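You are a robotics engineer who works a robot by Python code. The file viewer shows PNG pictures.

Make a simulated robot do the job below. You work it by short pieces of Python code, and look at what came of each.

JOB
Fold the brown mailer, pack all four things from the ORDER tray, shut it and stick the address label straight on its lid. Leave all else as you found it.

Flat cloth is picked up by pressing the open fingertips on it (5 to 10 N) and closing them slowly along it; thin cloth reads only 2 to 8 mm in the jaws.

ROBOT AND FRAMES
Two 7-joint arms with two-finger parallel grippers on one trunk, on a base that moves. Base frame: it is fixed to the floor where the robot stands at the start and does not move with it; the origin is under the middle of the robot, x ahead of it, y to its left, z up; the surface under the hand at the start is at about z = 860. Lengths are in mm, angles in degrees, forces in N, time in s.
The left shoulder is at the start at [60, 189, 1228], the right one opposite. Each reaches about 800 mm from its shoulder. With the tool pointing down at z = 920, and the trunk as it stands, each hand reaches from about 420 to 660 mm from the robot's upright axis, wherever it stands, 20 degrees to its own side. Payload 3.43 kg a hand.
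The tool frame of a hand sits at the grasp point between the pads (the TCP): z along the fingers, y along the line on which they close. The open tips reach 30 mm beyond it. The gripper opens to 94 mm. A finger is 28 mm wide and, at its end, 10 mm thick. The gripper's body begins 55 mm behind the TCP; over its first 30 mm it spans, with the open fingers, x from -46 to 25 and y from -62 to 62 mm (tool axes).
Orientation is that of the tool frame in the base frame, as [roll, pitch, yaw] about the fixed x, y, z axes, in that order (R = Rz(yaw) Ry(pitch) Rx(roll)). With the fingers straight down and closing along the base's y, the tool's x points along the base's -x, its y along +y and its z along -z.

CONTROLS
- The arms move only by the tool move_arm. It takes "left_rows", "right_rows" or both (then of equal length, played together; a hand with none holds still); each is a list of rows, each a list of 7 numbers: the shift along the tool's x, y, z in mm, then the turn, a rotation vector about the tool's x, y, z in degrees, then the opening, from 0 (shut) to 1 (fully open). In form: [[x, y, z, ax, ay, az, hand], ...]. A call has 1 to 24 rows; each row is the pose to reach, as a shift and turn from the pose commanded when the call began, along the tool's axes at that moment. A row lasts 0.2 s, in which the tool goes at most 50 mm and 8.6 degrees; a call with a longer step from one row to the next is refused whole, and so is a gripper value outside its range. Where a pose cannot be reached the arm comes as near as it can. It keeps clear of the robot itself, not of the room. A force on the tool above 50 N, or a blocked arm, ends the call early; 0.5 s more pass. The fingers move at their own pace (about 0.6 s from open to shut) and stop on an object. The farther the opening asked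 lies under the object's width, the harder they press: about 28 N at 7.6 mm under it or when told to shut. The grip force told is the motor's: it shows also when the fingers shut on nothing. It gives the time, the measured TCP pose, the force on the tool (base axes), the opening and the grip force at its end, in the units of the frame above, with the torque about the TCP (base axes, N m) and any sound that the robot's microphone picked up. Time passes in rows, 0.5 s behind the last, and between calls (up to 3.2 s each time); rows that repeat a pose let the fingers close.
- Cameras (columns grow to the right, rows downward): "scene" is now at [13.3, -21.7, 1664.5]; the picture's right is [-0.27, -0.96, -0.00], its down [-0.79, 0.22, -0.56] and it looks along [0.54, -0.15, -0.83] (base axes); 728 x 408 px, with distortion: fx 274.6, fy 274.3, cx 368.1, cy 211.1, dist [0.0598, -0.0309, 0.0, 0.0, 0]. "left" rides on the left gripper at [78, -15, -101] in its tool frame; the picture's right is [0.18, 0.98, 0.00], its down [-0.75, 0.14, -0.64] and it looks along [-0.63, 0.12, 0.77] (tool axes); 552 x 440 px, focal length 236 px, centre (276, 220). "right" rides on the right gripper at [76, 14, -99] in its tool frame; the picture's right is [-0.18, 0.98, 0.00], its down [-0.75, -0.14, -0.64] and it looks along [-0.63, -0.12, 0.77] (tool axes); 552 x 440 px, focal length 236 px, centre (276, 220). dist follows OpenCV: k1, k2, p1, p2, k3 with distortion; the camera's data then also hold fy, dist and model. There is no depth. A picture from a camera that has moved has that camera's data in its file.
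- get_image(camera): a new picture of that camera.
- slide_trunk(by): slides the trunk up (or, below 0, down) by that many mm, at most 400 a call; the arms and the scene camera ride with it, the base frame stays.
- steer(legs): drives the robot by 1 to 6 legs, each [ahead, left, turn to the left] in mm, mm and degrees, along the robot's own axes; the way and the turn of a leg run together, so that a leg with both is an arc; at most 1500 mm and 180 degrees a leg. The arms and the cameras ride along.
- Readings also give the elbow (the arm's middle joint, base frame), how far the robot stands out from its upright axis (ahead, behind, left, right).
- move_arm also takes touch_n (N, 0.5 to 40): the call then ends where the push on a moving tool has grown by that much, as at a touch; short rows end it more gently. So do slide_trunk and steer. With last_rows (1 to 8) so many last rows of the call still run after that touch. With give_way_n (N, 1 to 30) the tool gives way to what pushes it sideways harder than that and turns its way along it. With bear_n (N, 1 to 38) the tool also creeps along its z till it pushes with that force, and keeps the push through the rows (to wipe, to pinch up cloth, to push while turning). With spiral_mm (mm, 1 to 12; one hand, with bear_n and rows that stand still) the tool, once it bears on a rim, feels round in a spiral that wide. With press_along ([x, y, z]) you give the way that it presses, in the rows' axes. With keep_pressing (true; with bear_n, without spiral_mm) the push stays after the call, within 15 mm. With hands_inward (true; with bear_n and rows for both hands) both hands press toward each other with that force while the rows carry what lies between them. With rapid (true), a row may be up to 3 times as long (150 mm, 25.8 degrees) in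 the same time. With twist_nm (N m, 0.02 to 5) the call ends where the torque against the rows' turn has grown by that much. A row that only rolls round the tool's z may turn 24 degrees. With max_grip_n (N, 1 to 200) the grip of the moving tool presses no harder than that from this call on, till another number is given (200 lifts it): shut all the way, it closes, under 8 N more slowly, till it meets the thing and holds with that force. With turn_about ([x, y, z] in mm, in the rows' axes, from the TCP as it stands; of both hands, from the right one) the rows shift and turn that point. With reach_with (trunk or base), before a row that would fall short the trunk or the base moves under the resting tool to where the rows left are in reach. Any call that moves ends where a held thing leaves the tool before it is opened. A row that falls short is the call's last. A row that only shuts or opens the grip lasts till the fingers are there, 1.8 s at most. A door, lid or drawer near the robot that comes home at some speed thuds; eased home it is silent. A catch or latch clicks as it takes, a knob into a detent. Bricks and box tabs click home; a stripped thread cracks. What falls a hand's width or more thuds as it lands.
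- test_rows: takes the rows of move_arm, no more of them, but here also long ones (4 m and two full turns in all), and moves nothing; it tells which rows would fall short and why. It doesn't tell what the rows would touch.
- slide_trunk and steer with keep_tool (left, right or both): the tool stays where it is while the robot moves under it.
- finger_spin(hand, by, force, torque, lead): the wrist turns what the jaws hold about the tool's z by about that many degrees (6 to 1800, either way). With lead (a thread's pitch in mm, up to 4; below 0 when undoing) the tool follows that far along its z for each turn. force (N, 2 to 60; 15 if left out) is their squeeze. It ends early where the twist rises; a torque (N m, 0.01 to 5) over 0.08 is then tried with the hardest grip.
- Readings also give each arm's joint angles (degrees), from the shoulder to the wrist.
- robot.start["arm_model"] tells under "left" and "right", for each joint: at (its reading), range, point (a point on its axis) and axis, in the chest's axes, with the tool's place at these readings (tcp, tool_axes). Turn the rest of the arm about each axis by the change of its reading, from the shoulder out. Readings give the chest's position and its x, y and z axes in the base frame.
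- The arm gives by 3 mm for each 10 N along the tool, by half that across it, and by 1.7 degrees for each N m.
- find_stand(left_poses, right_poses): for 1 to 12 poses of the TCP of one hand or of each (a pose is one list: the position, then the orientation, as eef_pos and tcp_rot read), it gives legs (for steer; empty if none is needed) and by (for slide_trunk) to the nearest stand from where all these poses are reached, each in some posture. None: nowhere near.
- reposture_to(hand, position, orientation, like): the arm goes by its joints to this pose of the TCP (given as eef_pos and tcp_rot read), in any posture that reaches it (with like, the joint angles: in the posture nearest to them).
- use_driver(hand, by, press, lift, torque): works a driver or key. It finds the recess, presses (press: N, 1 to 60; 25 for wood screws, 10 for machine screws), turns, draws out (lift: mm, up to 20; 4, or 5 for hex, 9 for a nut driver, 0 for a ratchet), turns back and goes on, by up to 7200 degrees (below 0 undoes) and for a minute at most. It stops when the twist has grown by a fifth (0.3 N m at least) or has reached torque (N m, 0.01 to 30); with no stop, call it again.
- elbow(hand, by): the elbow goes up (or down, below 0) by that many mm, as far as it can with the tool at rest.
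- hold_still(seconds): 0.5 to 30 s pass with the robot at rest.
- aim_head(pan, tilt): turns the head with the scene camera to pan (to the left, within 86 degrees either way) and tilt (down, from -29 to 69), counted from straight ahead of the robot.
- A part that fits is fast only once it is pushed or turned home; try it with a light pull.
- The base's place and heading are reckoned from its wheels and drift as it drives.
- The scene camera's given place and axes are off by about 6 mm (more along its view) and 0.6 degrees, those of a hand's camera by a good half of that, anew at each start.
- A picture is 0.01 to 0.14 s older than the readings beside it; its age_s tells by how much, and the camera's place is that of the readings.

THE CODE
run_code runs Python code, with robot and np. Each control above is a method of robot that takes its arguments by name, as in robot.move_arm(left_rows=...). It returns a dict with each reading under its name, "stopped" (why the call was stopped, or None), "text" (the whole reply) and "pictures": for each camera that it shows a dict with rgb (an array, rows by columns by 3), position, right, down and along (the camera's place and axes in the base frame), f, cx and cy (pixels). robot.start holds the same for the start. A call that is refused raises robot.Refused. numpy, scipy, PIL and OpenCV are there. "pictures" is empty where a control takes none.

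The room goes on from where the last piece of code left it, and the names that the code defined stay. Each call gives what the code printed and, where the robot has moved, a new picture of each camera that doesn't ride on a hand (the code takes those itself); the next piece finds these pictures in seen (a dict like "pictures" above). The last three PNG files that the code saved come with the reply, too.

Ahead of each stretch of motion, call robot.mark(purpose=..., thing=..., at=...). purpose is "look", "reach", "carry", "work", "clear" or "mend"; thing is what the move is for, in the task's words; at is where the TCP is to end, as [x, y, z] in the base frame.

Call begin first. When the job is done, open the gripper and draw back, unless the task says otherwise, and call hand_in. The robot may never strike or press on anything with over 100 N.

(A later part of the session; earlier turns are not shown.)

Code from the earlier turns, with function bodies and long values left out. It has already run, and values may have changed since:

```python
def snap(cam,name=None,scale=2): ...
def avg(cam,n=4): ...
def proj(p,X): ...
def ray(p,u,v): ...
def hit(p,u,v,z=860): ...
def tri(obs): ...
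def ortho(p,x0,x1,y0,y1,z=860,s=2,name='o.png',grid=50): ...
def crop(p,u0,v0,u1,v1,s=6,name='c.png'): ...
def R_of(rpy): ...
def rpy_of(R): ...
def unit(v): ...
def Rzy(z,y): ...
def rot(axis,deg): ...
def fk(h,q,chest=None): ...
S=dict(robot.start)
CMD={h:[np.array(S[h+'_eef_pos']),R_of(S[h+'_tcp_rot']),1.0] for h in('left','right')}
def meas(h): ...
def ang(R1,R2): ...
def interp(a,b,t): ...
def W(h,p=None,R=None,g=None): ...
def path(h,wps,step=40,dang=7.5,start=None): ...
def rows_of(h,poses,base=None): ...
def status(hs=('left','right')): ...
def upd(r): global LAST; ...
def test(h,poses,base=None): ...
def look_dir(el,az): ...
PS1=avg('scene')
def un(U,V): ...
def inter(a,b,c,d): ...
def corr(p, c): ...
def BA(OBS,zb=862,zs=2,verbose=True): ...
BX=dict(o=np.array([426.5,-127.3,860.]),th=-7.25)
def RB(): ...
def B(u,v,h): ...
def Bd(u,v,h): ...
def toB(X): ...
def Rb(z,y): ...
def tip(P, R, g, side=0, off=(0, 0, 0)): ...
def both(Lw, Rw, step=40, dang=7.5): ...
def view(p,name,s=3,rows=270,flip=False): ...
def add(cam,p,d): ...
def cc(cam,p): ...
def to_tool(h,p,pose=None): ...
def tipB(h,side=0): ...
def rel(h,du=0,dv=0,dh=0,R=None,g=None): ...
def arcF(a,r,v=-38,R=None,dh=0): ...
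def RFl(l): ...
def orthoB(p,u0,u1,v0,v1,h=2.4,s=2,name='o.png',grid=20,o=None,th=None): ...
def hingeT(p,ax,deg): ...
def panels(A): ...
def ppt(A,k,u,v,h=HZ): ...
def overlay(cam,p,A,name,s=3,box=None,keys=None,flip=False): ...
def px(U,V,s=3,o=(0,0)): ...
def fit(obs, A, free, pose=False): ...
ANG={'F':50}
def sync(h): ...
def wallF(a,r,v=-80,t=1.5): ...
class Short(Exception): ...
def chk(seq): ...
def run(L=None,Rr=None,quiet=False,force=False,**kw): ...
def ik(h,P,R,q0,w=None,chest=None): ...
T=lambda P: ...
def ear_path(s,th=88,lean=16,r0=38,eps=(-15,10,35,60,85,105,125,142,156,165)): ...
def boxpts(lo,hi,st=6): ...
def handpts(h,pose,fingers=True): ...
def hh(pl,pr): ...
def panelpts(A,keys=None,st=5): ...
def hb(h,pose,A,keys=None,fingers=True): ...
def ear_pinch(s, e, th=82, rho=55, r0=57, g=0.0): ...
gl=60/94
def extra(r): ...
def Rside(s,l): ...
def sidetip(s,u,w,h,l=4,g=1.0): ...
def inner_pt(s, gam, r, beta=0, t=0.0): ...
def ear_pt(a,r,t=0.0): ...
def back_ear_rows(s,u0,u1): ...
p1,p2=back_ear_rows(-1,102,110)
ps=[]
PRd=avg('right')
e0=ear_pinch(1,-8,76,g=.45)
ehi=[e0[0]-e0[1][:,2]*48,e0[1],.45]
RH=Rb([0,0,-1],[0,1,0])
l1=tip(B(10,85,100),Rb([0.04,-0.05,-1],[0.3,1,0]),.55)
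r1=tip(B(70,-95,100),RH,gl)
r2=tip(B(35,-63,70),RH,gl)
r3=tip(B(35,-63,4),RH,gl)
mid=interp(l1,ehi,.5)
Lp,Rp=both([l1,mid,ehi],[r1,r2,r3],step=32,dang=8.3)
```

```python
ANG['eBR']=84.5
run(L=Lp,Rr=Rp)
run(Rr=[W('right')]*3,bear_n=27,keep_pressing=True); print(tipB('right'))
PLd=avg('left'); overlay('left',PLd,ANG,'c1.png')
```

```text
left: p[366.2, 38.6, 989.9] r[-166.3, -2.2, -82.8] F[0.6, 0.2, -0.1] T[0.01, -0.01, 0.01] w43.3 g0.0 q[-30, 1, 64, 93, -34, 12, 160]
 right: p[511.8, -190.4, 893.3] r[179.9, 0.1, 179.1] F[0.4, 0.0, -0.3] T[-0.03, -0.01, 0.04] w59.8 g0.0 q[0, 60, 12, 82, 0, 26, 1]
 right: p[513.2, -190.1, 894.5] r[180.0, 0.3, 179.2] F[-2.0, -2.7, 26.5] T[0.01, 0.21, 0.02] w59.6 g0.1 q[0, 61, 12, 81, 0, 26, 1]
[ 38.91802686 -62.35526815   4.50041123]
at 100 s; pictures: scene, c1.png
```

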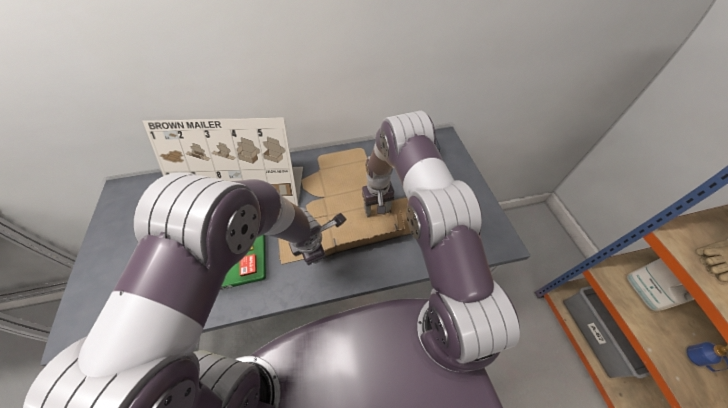

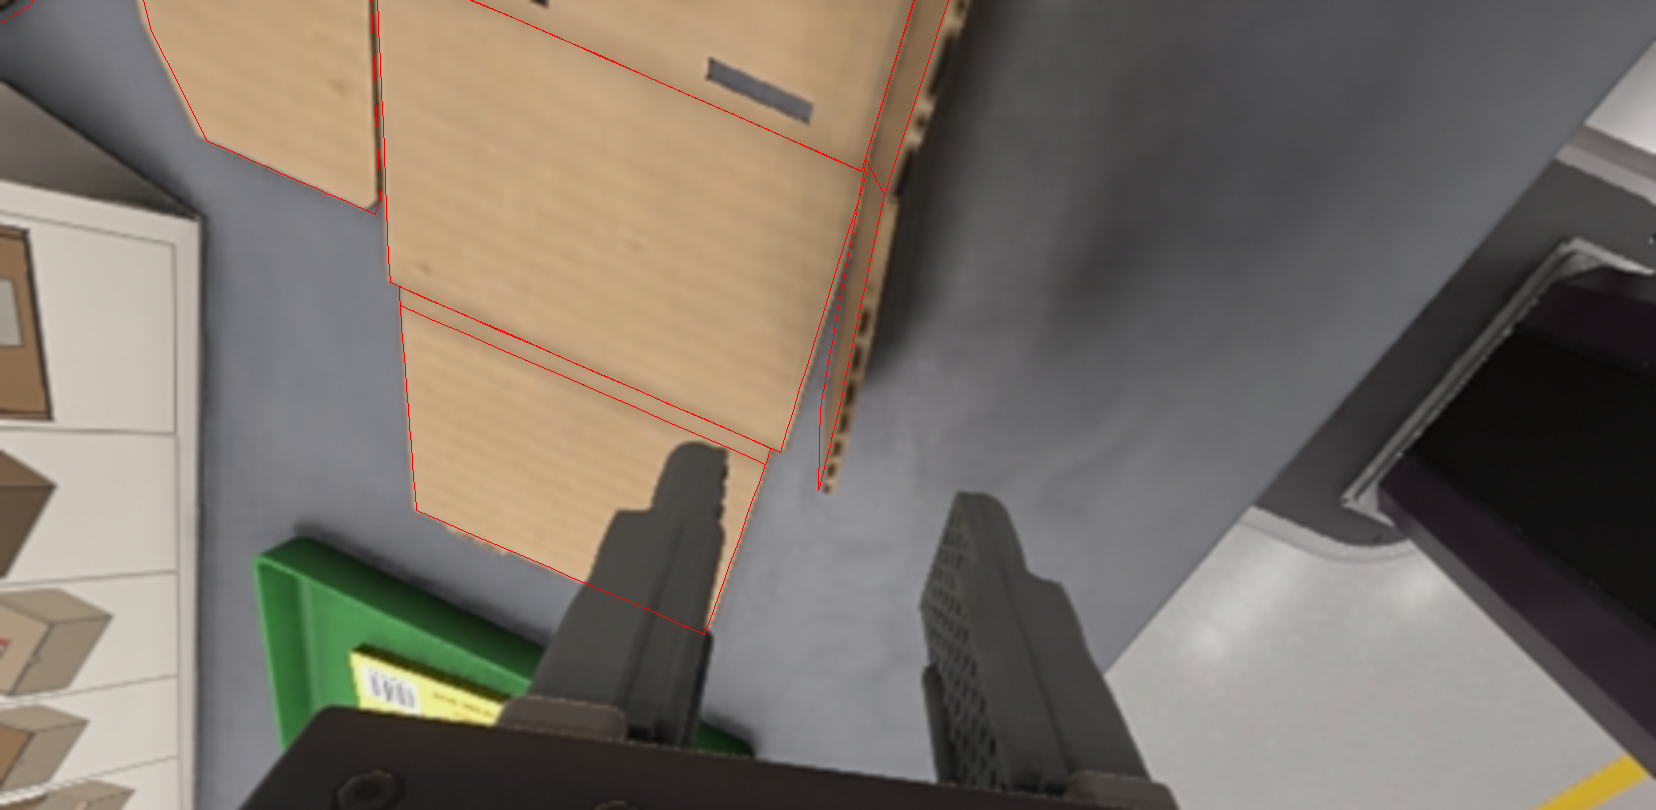

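```python
e0=ear_pinch(1,-6,75.5,g=.25)
run(L=path('left',[e0],step=20)+[ear_pinch(1,-6,75.5,g=0)])
robot.mark(purpose='work',thing='brown mailer: fold the left front ear in',at=ear_pinch(1,162)[0].tolist())
tw=[ear_pinch(1,e,np.interp(e,[-6,40,115,140],[75.5,81,81,85])) for e in list(np.arange(2,155,8))+[159,163]]
print(round(hh(tw[-1],meas('right')+(gl,))))
run(L=tw,touch_n=12); status(['right'])
PLd=avg('left'); overlay('left',PLd,{'F':85,'eFL':162},'c1.png')
```

```text
left: p[379.0, 38.8, 943.8] r[-166.2, -1.7, -84.8] F[-1.4, 5.0, 1.0] T[-0.12, 0.07, -0.08] w1.9 g27.9 q[-29, 3, 78, 75, -31, 12, 154]
23
 left: p[412.5, -69.6, 949.8] r[175.4, 1.2, 106.4] F[-1.2, 0.6, -1.7] T[0.21, 0.04, 0.14] w1.9 g27.8 q[-38, 40, 31, 80, -7, 26, -30]
 right: p[513.6, -190.0, 894.5] r[179.9, 0.3, 178.9] F[-1.6, -1.8, 29.0] T[-0.08, 0.22, -0.15] w59.6 g0.1 q[0, 64, 4, 86, 0, 26, 1]
at 109 s; pictures: scene, c1.png
```

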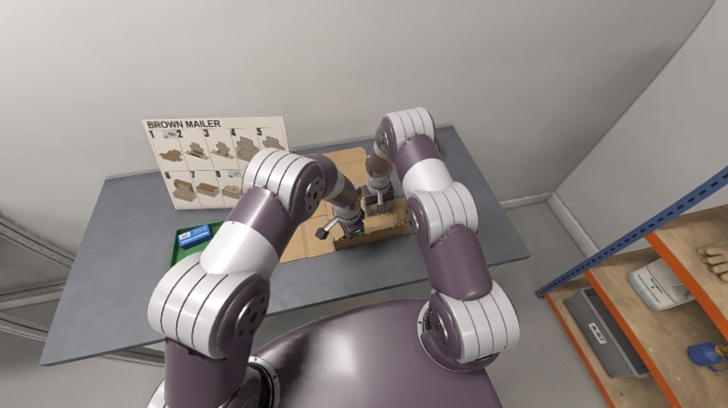

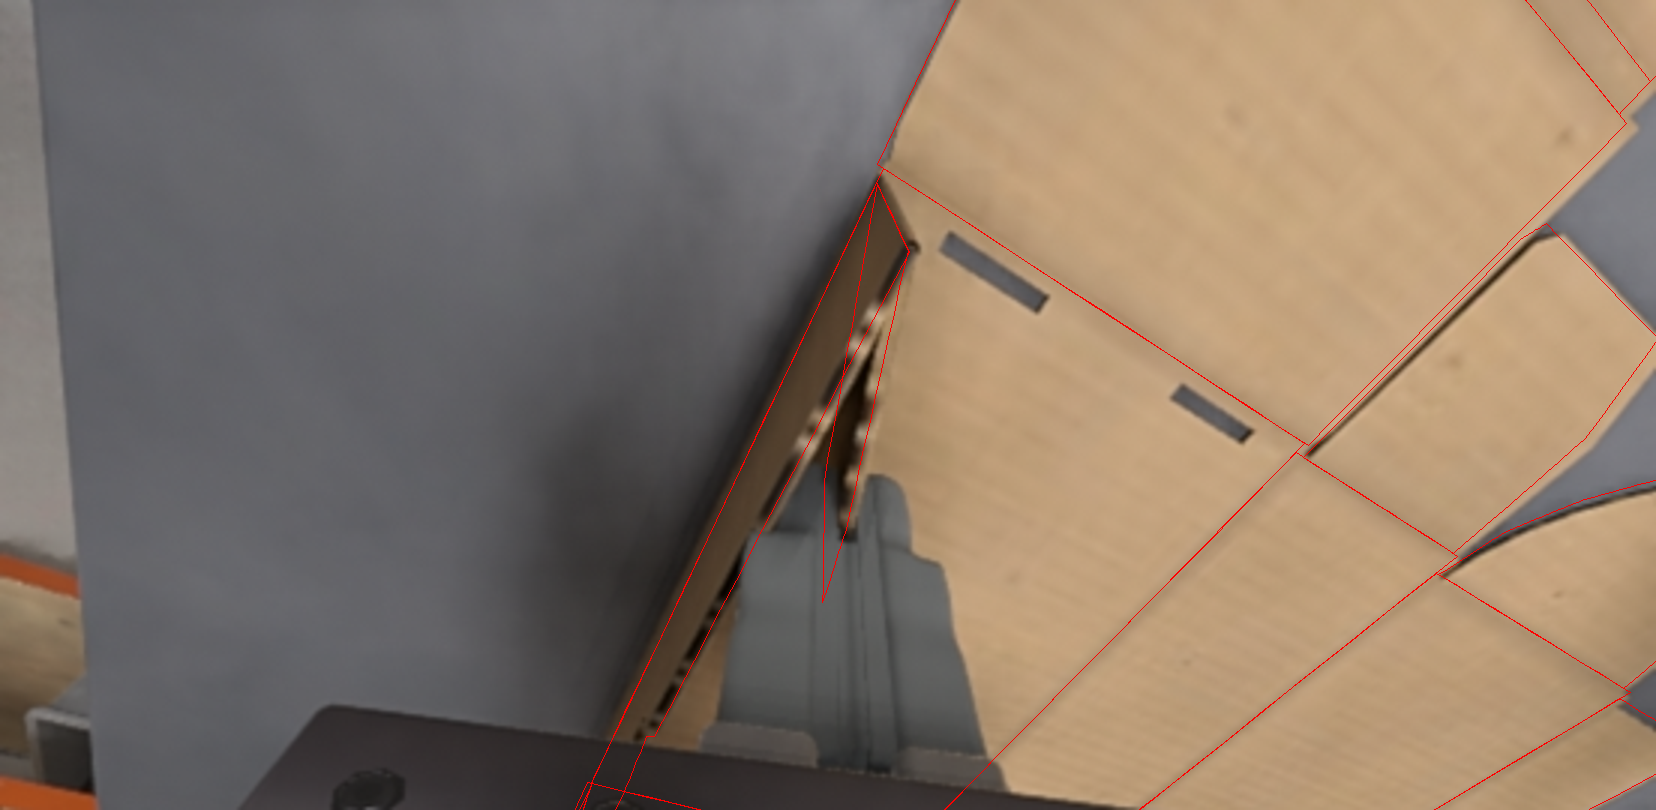

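```python
tw=[ear_pinch(1,e,np.interp(e,[90,160],[79,85])) for e in (155,147,139,131,123,115,107,99,91)]
e1=ear_pinch(1,88,79,g=.5)
run(L=tw,quiet=True)
robot.mark(purpose='reach',thing='brown mailer: edge of the left inner wall',at=sidetip(1,3,287,0)[0].tolist())
ps=[e1,[e1[0]+[0,0,12],e1[1],.6],[e1[0]+[3,4,42],e1[1],.7]]
ps+=path('left',[sidetip(1,-5,240,104),sidetip(1,3,284,60),sidetip(1,3,288,32)],step=35,start=ps[-1])
run(L=ps); print(tipB('left',1))
ANG.update(F=76,eFL=83)
PLd=avg('left'); overlay('left',PLd,ANG,'c1.png')
orthoB(cc('scene',PS1),340,660,140,520,h=22,s=3,name='c2.png',o=np.array([0,0,860.]),th=0)
```

```text
left: p[481.6, 114.8, 924.7] r[-175.7, -0.3, 179.2] F[0.6, 0.7, -1.0] T[-0.01, -0.02, 0.0] w93.8 g0.2 q[-8, 42, 34, 76, 9, 28, -1]
[  2.38552245 286.55633302  31.26840198]
at 114 s; pictures: scene, c1.png, c2.png
```

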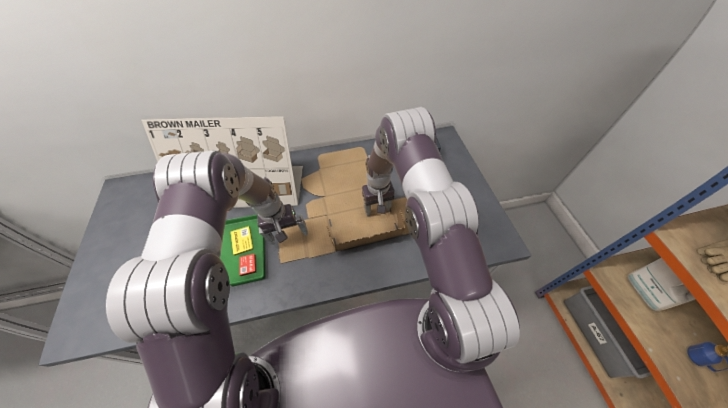

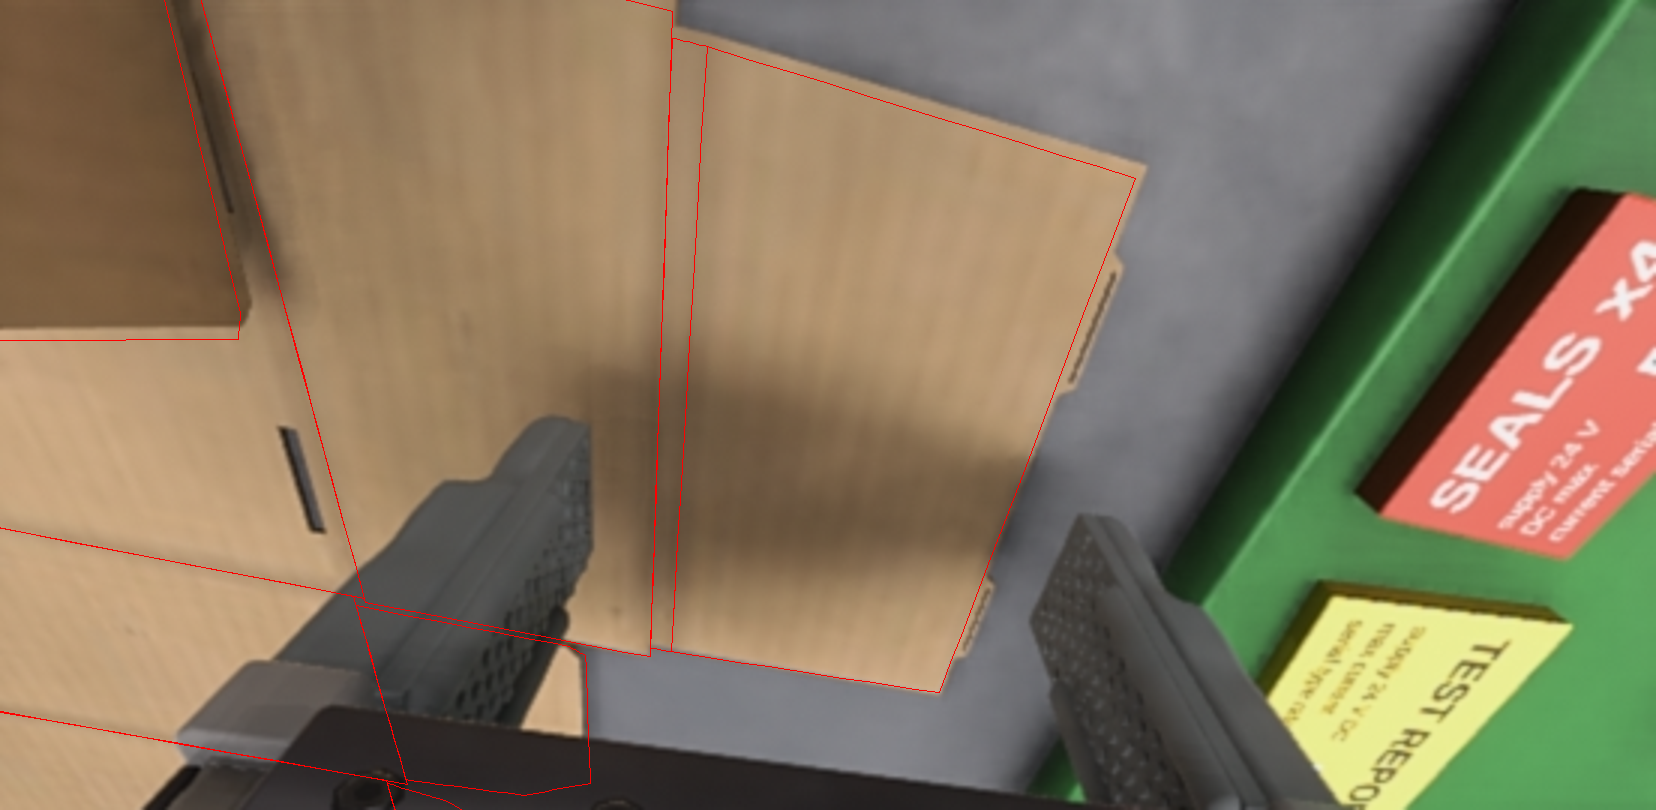

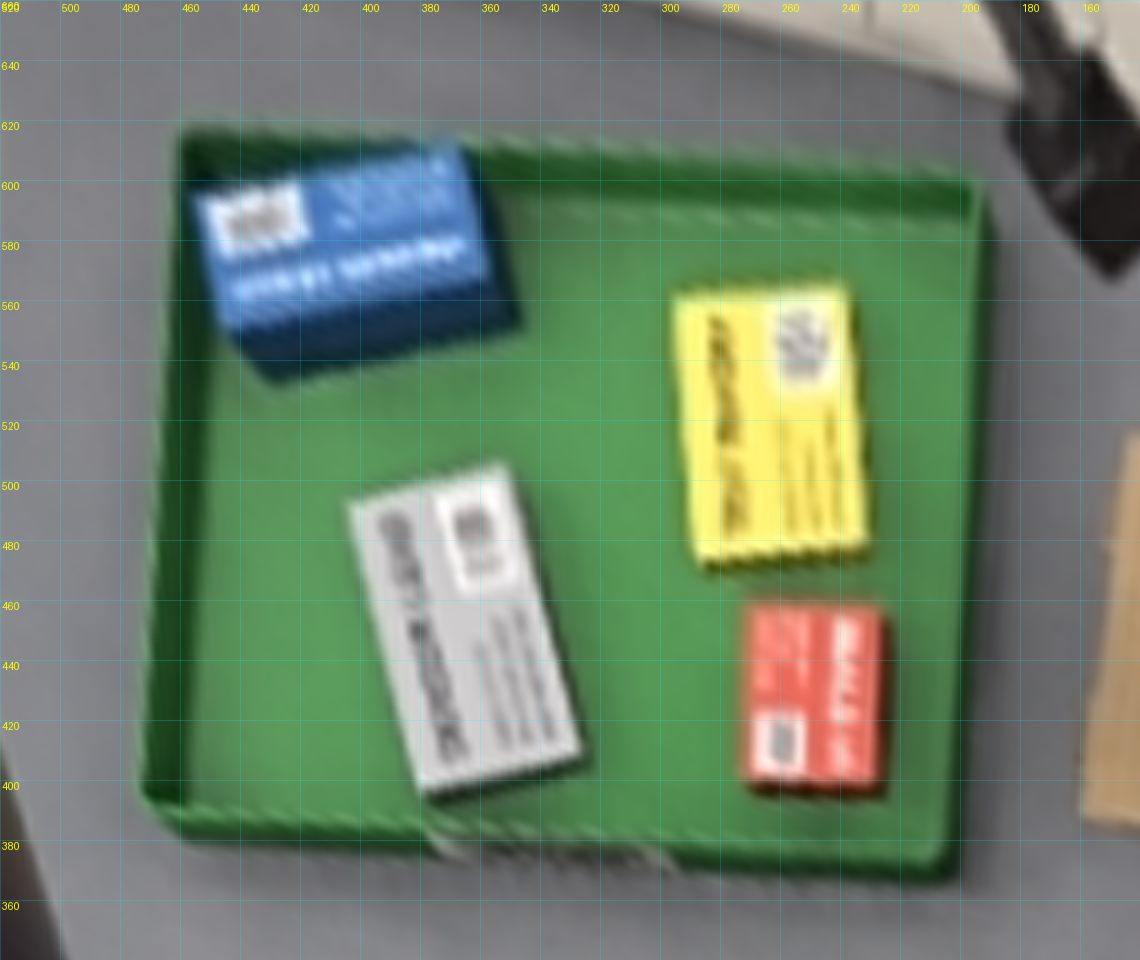

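```python
run(L=[sidetip(1,1,290,16),sidetip(1,0,290,5),sidetip(1,0,289,1.8),sidetip(1,0,287,0.8),sidetip(1,0,284,0.6),sidetip(1,0,281.5,0.6),sidetip(1,0,279.5,0.6)]); print(tipB('left',1)); status(['right'])
PLd=avg('left'); overlay('left',PLd,ANG,'c1.png')
```

```text
left off by [-0.4  4.6 -0.9] mm, 0.4 deg
 left: p[478.6, 112.1, 892.9] r[-176.4, 0.0, 179.3] F[1.2, 12.0, 2.2] T[0.46, -0.04, -0.08] w93.9 g0.9 q[-9, 47, 35, 73, 8, 25, 1]
[-4.77660540e-01  2.84266816e+02  1.11832553e-02]
 right: p[513.7, -190.0, 894.5] r[180.0, 0.2, 178.9] F[-3.0, -6.2, 27.0] T[-0.02, 0.17, -0.11] w59.6 g0.0 q[0, 64, 4, 86, 0, 26, 1]
at 116 s; pictures: scene, c1.png
```

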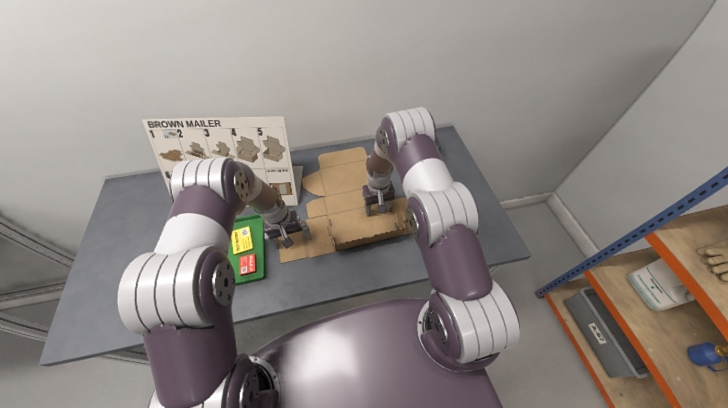

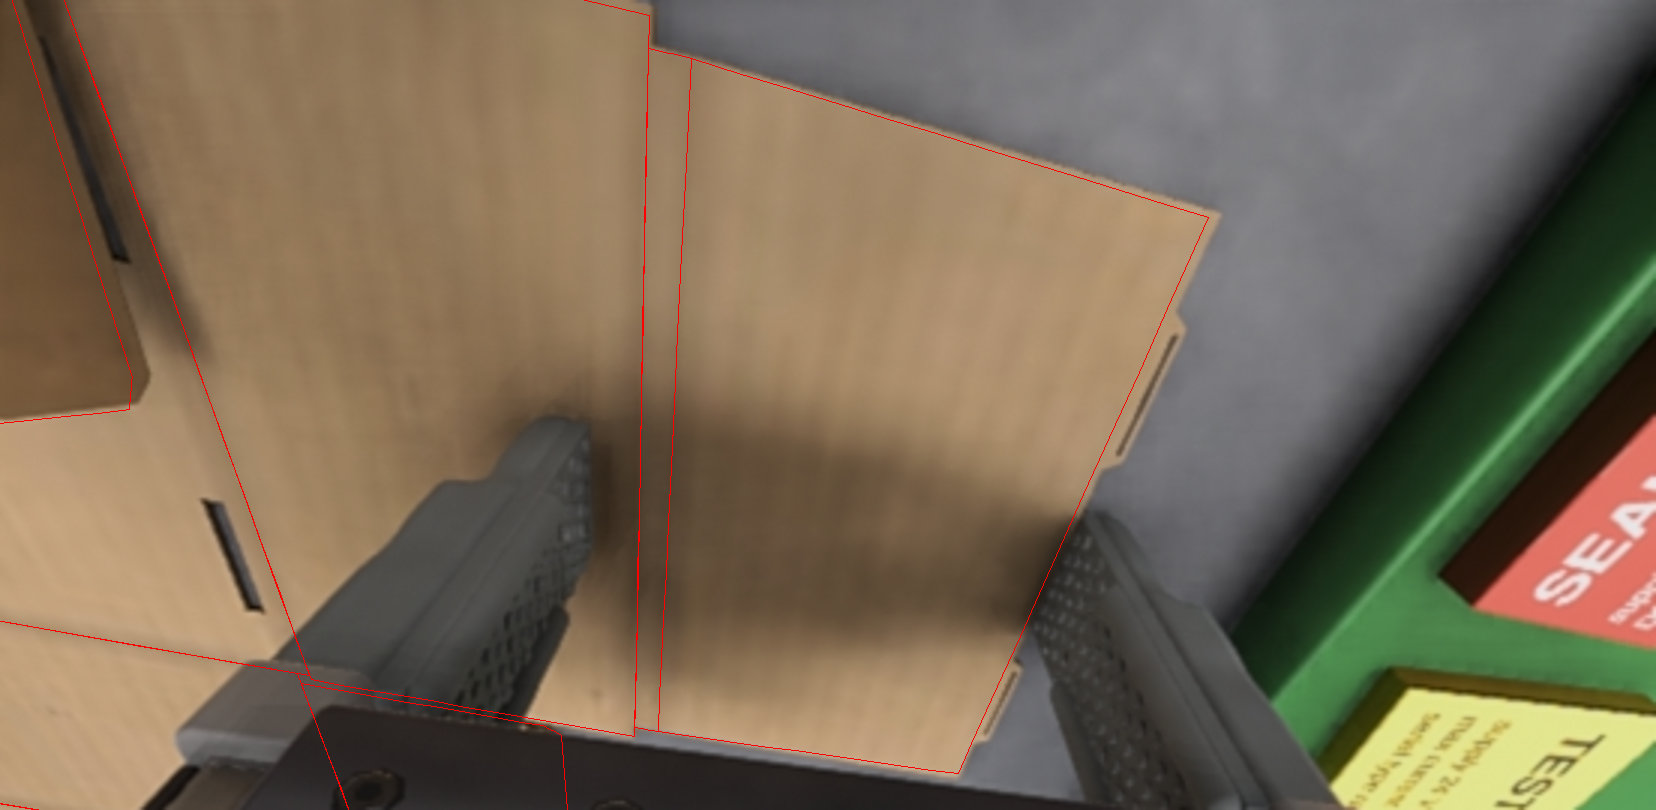

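```python
robot.mark(purpose='work',thing='brown mailer: pre-crease the left inner wall',at=sidetip(1,25,136,30)[0].tolist())
ps=[]
for a,o in[(1,4),(5,4),(11,4),(18,4),(26,3.5),(35,3)]:
    w,h=inner_pt(1,a,80); ps.append(sidetip(1,0,w-o,h-0.5))
run(L=ps); print(tipB('left',1))
PLd=avg('left'); overlay('left',PLd,dict(ANG,sL=17,iL=17),'c1.png')
if S['left_contact_force'][1]>2.5:
    ps=[]
    for a,r,o,u in[(45,80,3,1),(55,79,2.5,2),(66,74,2,6),(78,68,1.5,11),(91,65,1,17),(105,64,0,22),(119,64,0,25),(133,64,0,25),(146,64,0,25),(156,64,0,25),(161,64,0,25)]:
        w,h=inner_pt(1,a,r)
        if 60<a<85: w,_=inner_pt(1,a,80)
        ps.append(sidetip(1,u,w-o,h))
    print([round(hb('left',p,ANG,['F','eFL'])) for p in ps],round(hh(ps[-1],meas('right')+(gl,))))
    run(L=ps); PLd=avg('left'); overlay('left',PLd,dict(ANG,sL=80,iL=80),'c2.png')
```

```text
left: p[477.8, 96.1, 942.3] r[-176.7, -0.2, 179.3] F[-0.9, 10.2, 5.3] T[0.57, -0.02, 0.03] w93.9 g0.4 q[-11, 40, 33, 77, 6, 29, 5]
[ -1.15274363 268.42791695  49.64731337]
[31, 26, 18, 18, 26, 39, 51, 46, 36, 30, 28] 23
 left: p[501.8, -35.1, 922.1] r[-175.8, 0.0, 179.2] F[0.5, 0.5, 1.2] T[0.05, -0.01, -0.04] w93.9 g0.1 q[-26, 55, 25, 61, 6, 37, 20]
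at 121 s; pictures: scene, c1.png, c2.png
```

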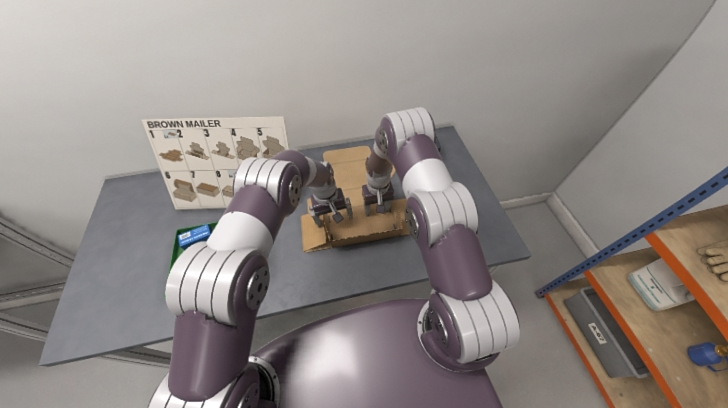

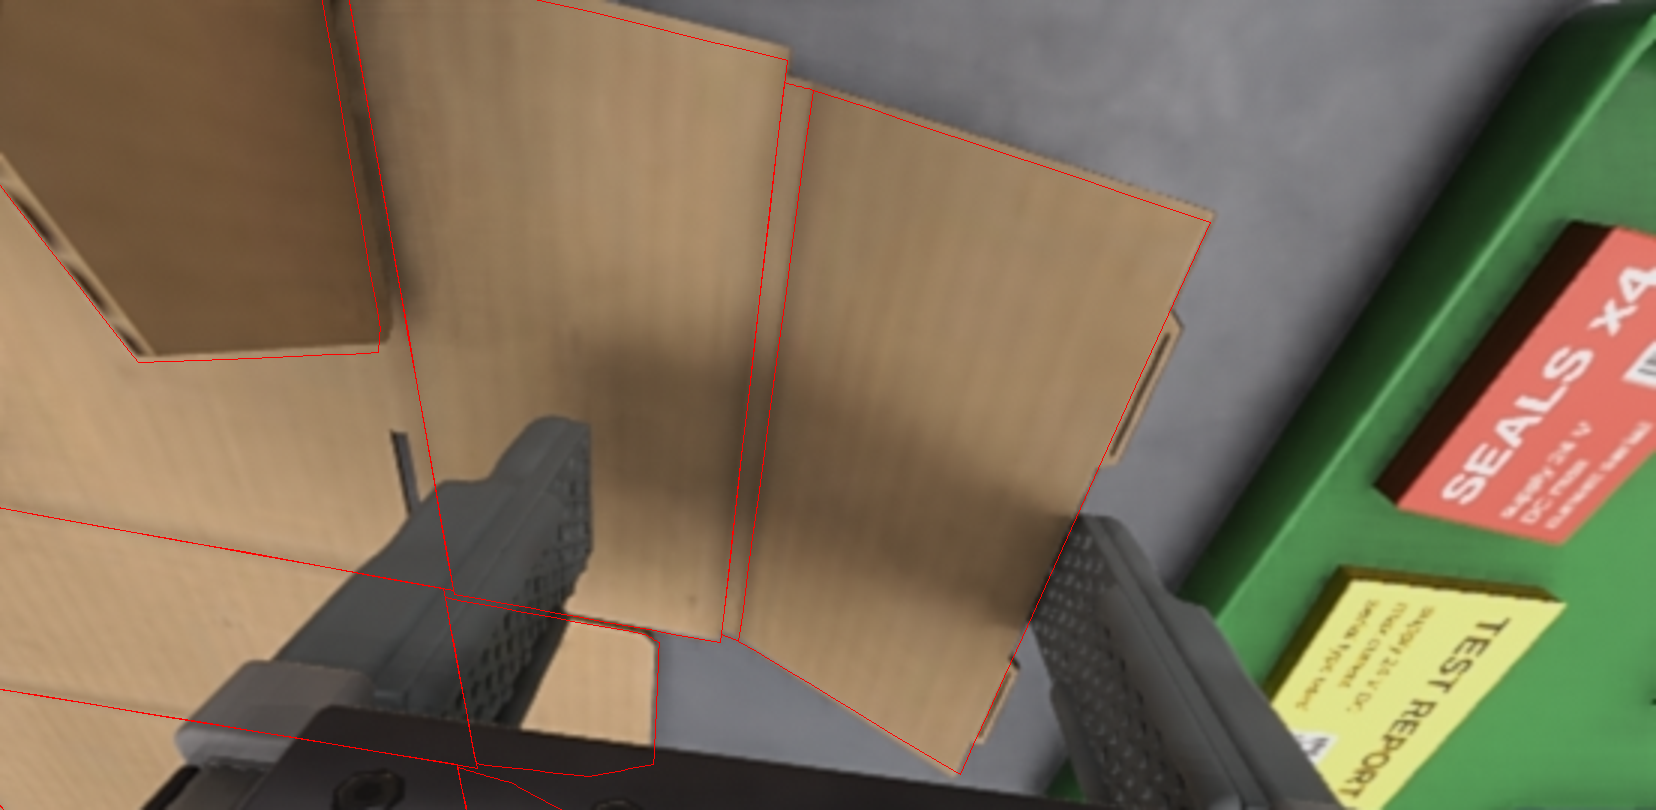

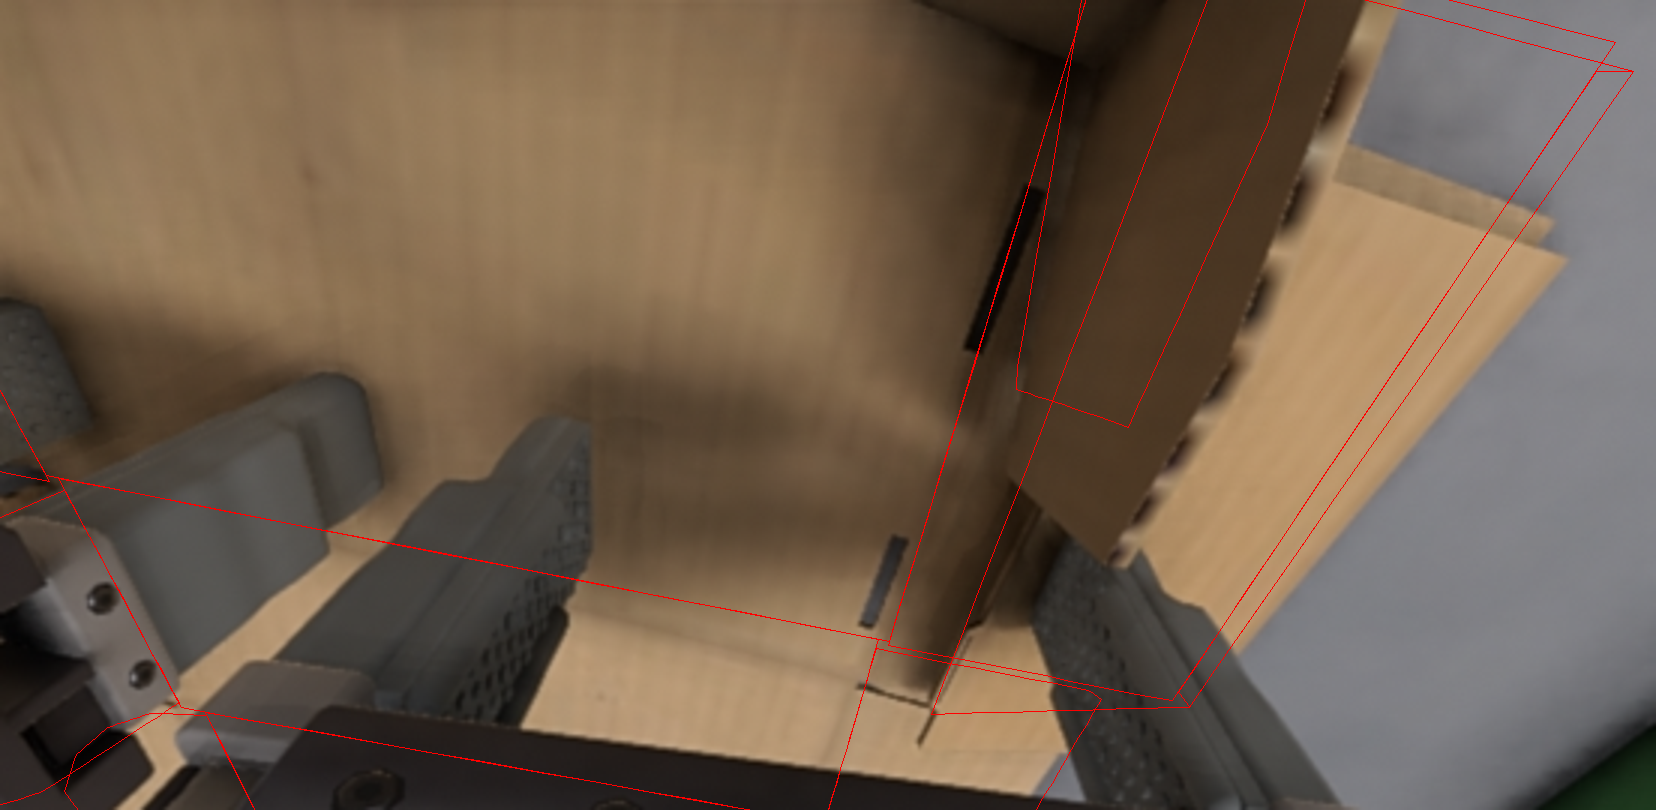

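```python
PRd=avg('right'); status()
fit([('left',PLd,'base',(-52.1,106.7,2.4),px(1035,187)),('left',PLd,'base',(-23.1,106.7,2.4),px(972,351)),('left',PLd,'base',(23.1,106.7,2.4),px(900,537)),('left',PLd,'base',(52.1,106.7,2.4),px(867,627)),('left',PLd,'oL',(-72.5,196.3),px(1555,219))],ANG,[],pose=True)
overlay('left',PLd,dict(ANG,sL=80,iL=80),'c2.png'); overlay('right',PRd,dict(ANG,sL=80,iL=80),'c1.png'); print(tipB('left',1),tipB('right'))
```

```text
left: p[501.8, -35.1, 922.1] r[-175.8, 0.0, 179.2] F[0.5, 0.5, 1.2] T[0.05, -0.01, -0.04] w93.9 g0.1 q[-26, 55, 25, 61, 6, 37, 20]
 right: p[515.5, -188.2, 892.3] r[180.0, 0.3, 178.2] F[0.4, 2.6, 27.2] T[0.0, 0.14, -0.48] w59.0 g0.0 q[0, 64, 4, 86, 0, 26, 2]
{} pose [ 481.8 -124.   860. ] -5.51 res [ 0.7  0.2  1.  -0.8  0.7  0.1  0.2  0.1 -2.  -0.5]
[  7.73622562 134.90658702  28.74203233] [ 39.90934393 -60.63403015   2.30041123]
at 121 s; pictures: c2.png, c1.png
```

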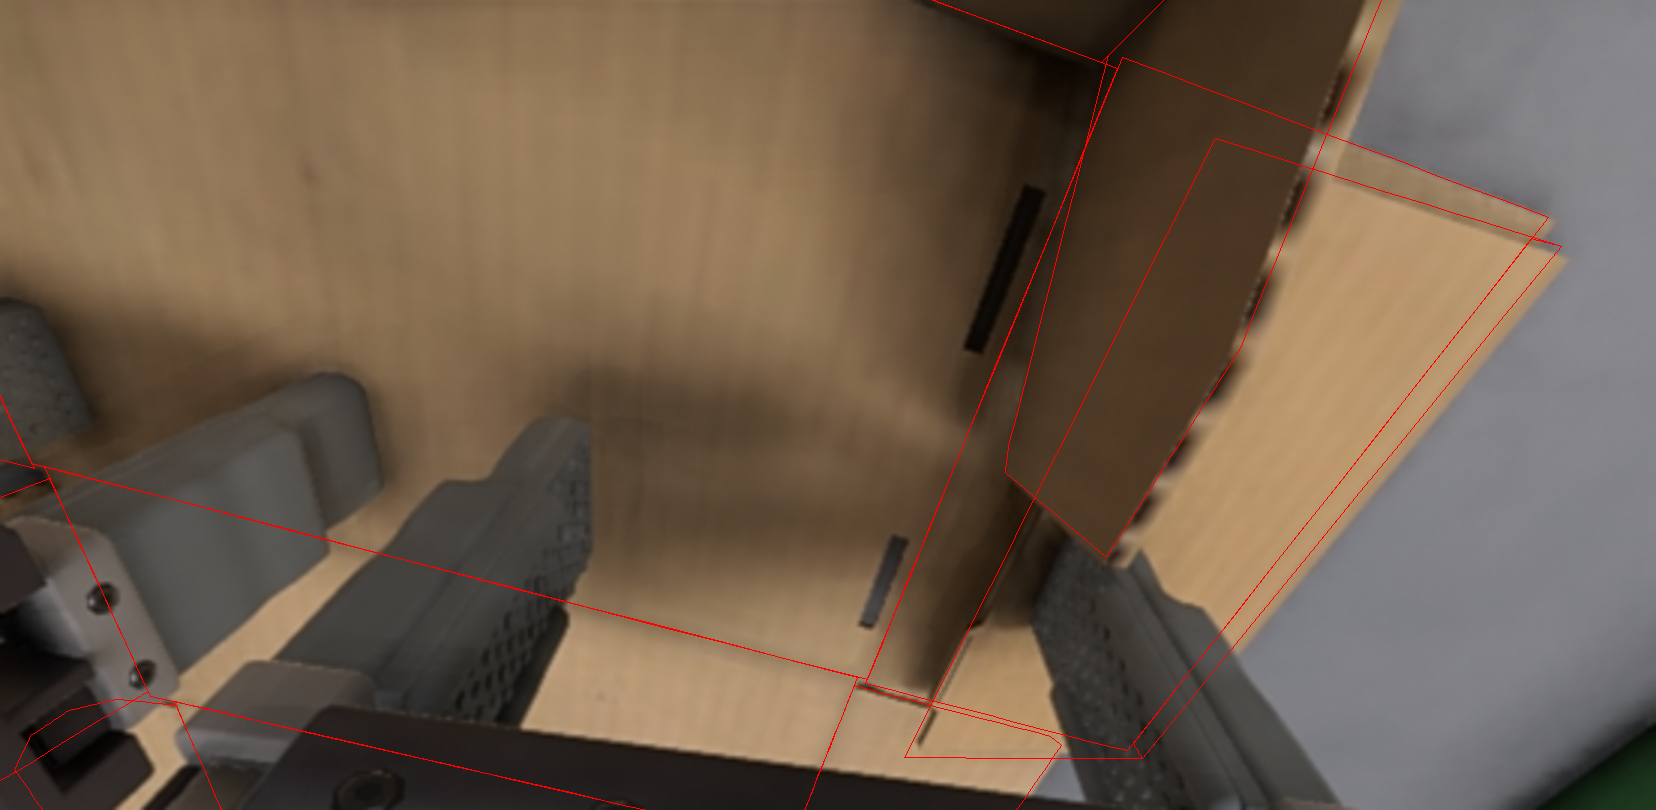

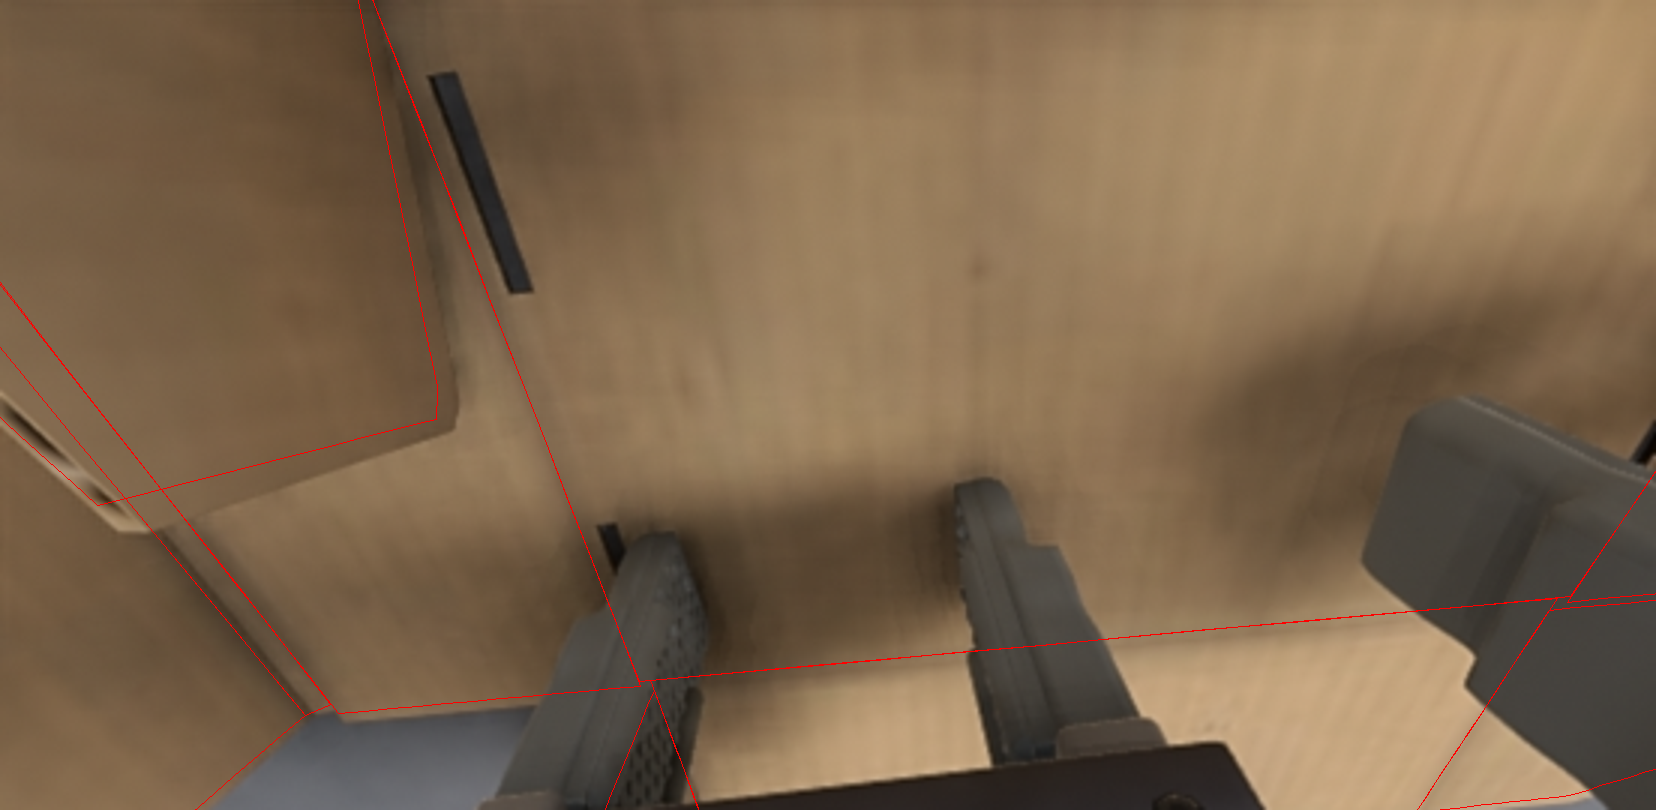

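```python
robot.mark(purpose='clear',thing='brown mailer: left inner wall',at=sidetip(1,20,235,105)[0].tolist())
ps=[]
for a,r,u in[(146,64,8),(125,64,8),(103,64,8),(82,66,8),(64,74,9)]:
    w,h=inner_pt(1,a,r)
    if a<85: w,_=inner_pt(1,a,80)
    ps.append(sidetip(1,u,w,h))
ps+=[sidetip(1,15,238,90),sidetip(1,25,232,108)]
run(L=ps,quiet=True)
robot.mark(purpose='mend',thing='brown mailer: slide the blank back within reach',at=[452,-180,892])
run(Rr=[rel('right',0,0,12),rel('right',0,0,20)],quiet=True); sync('right'); print(tipB('right'))
RH=Rb([0,0,-1],[0,1,0]); gr=52/94
run(Rr=path('right',[tip(B(10,-40,9),RH,gr),tip(B(8,-38,3.5),RH,gr)],step=15))
ANG.update(sL=36,iL=42)
p0,R0=meas('right'); d=np.array([-40,-14,0.])
print(tipB('right'),round(hh(CMD['left'],CMD['right'])))
rows=[W('right')]*2+[W('right',CMD['right'][0]+d*t) for t in(.1,.3,.55,.8,.95,1,1)]
run(Rr=rows,bear_n=18)
BX['o']=BX['o']+(meas('right')[0]-p0)*[1,1,0]
PLd=avg('left'); PRd=avg('right'); overlay('left',PLd,ANG,'c2.png'); overlay('right',PRd,ANG,'c1.png')
```

```text
right off by [ -0.5   0.  -13.5] mm, 0.3 deg
[ 37.14382829 -62.75229419  11.00004569]
 right: p[486.1, -161.7, 894.3] r[-180.0, 0.1, 174.8] F[-0.1, -0.9, 0.0] T[0.0, 0.01, 0.06] w51.8 g0.1 q[-4, 60, 7, 93, 0, 20, 9]
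[  7.99451429 -37.09172298   4.30004569] 90
 right: p[451.0, -175.8, 892.7] r[180.0, 0.3, 174.7] F[4.7, 3.7, 16.7] T[0.07, 0.1, -0.03] w51.2 g0.0 q[-2, 55, 10, 101, 0, 13, 7]
at 127 s; pictures: scene, c2.png, c1.png
```

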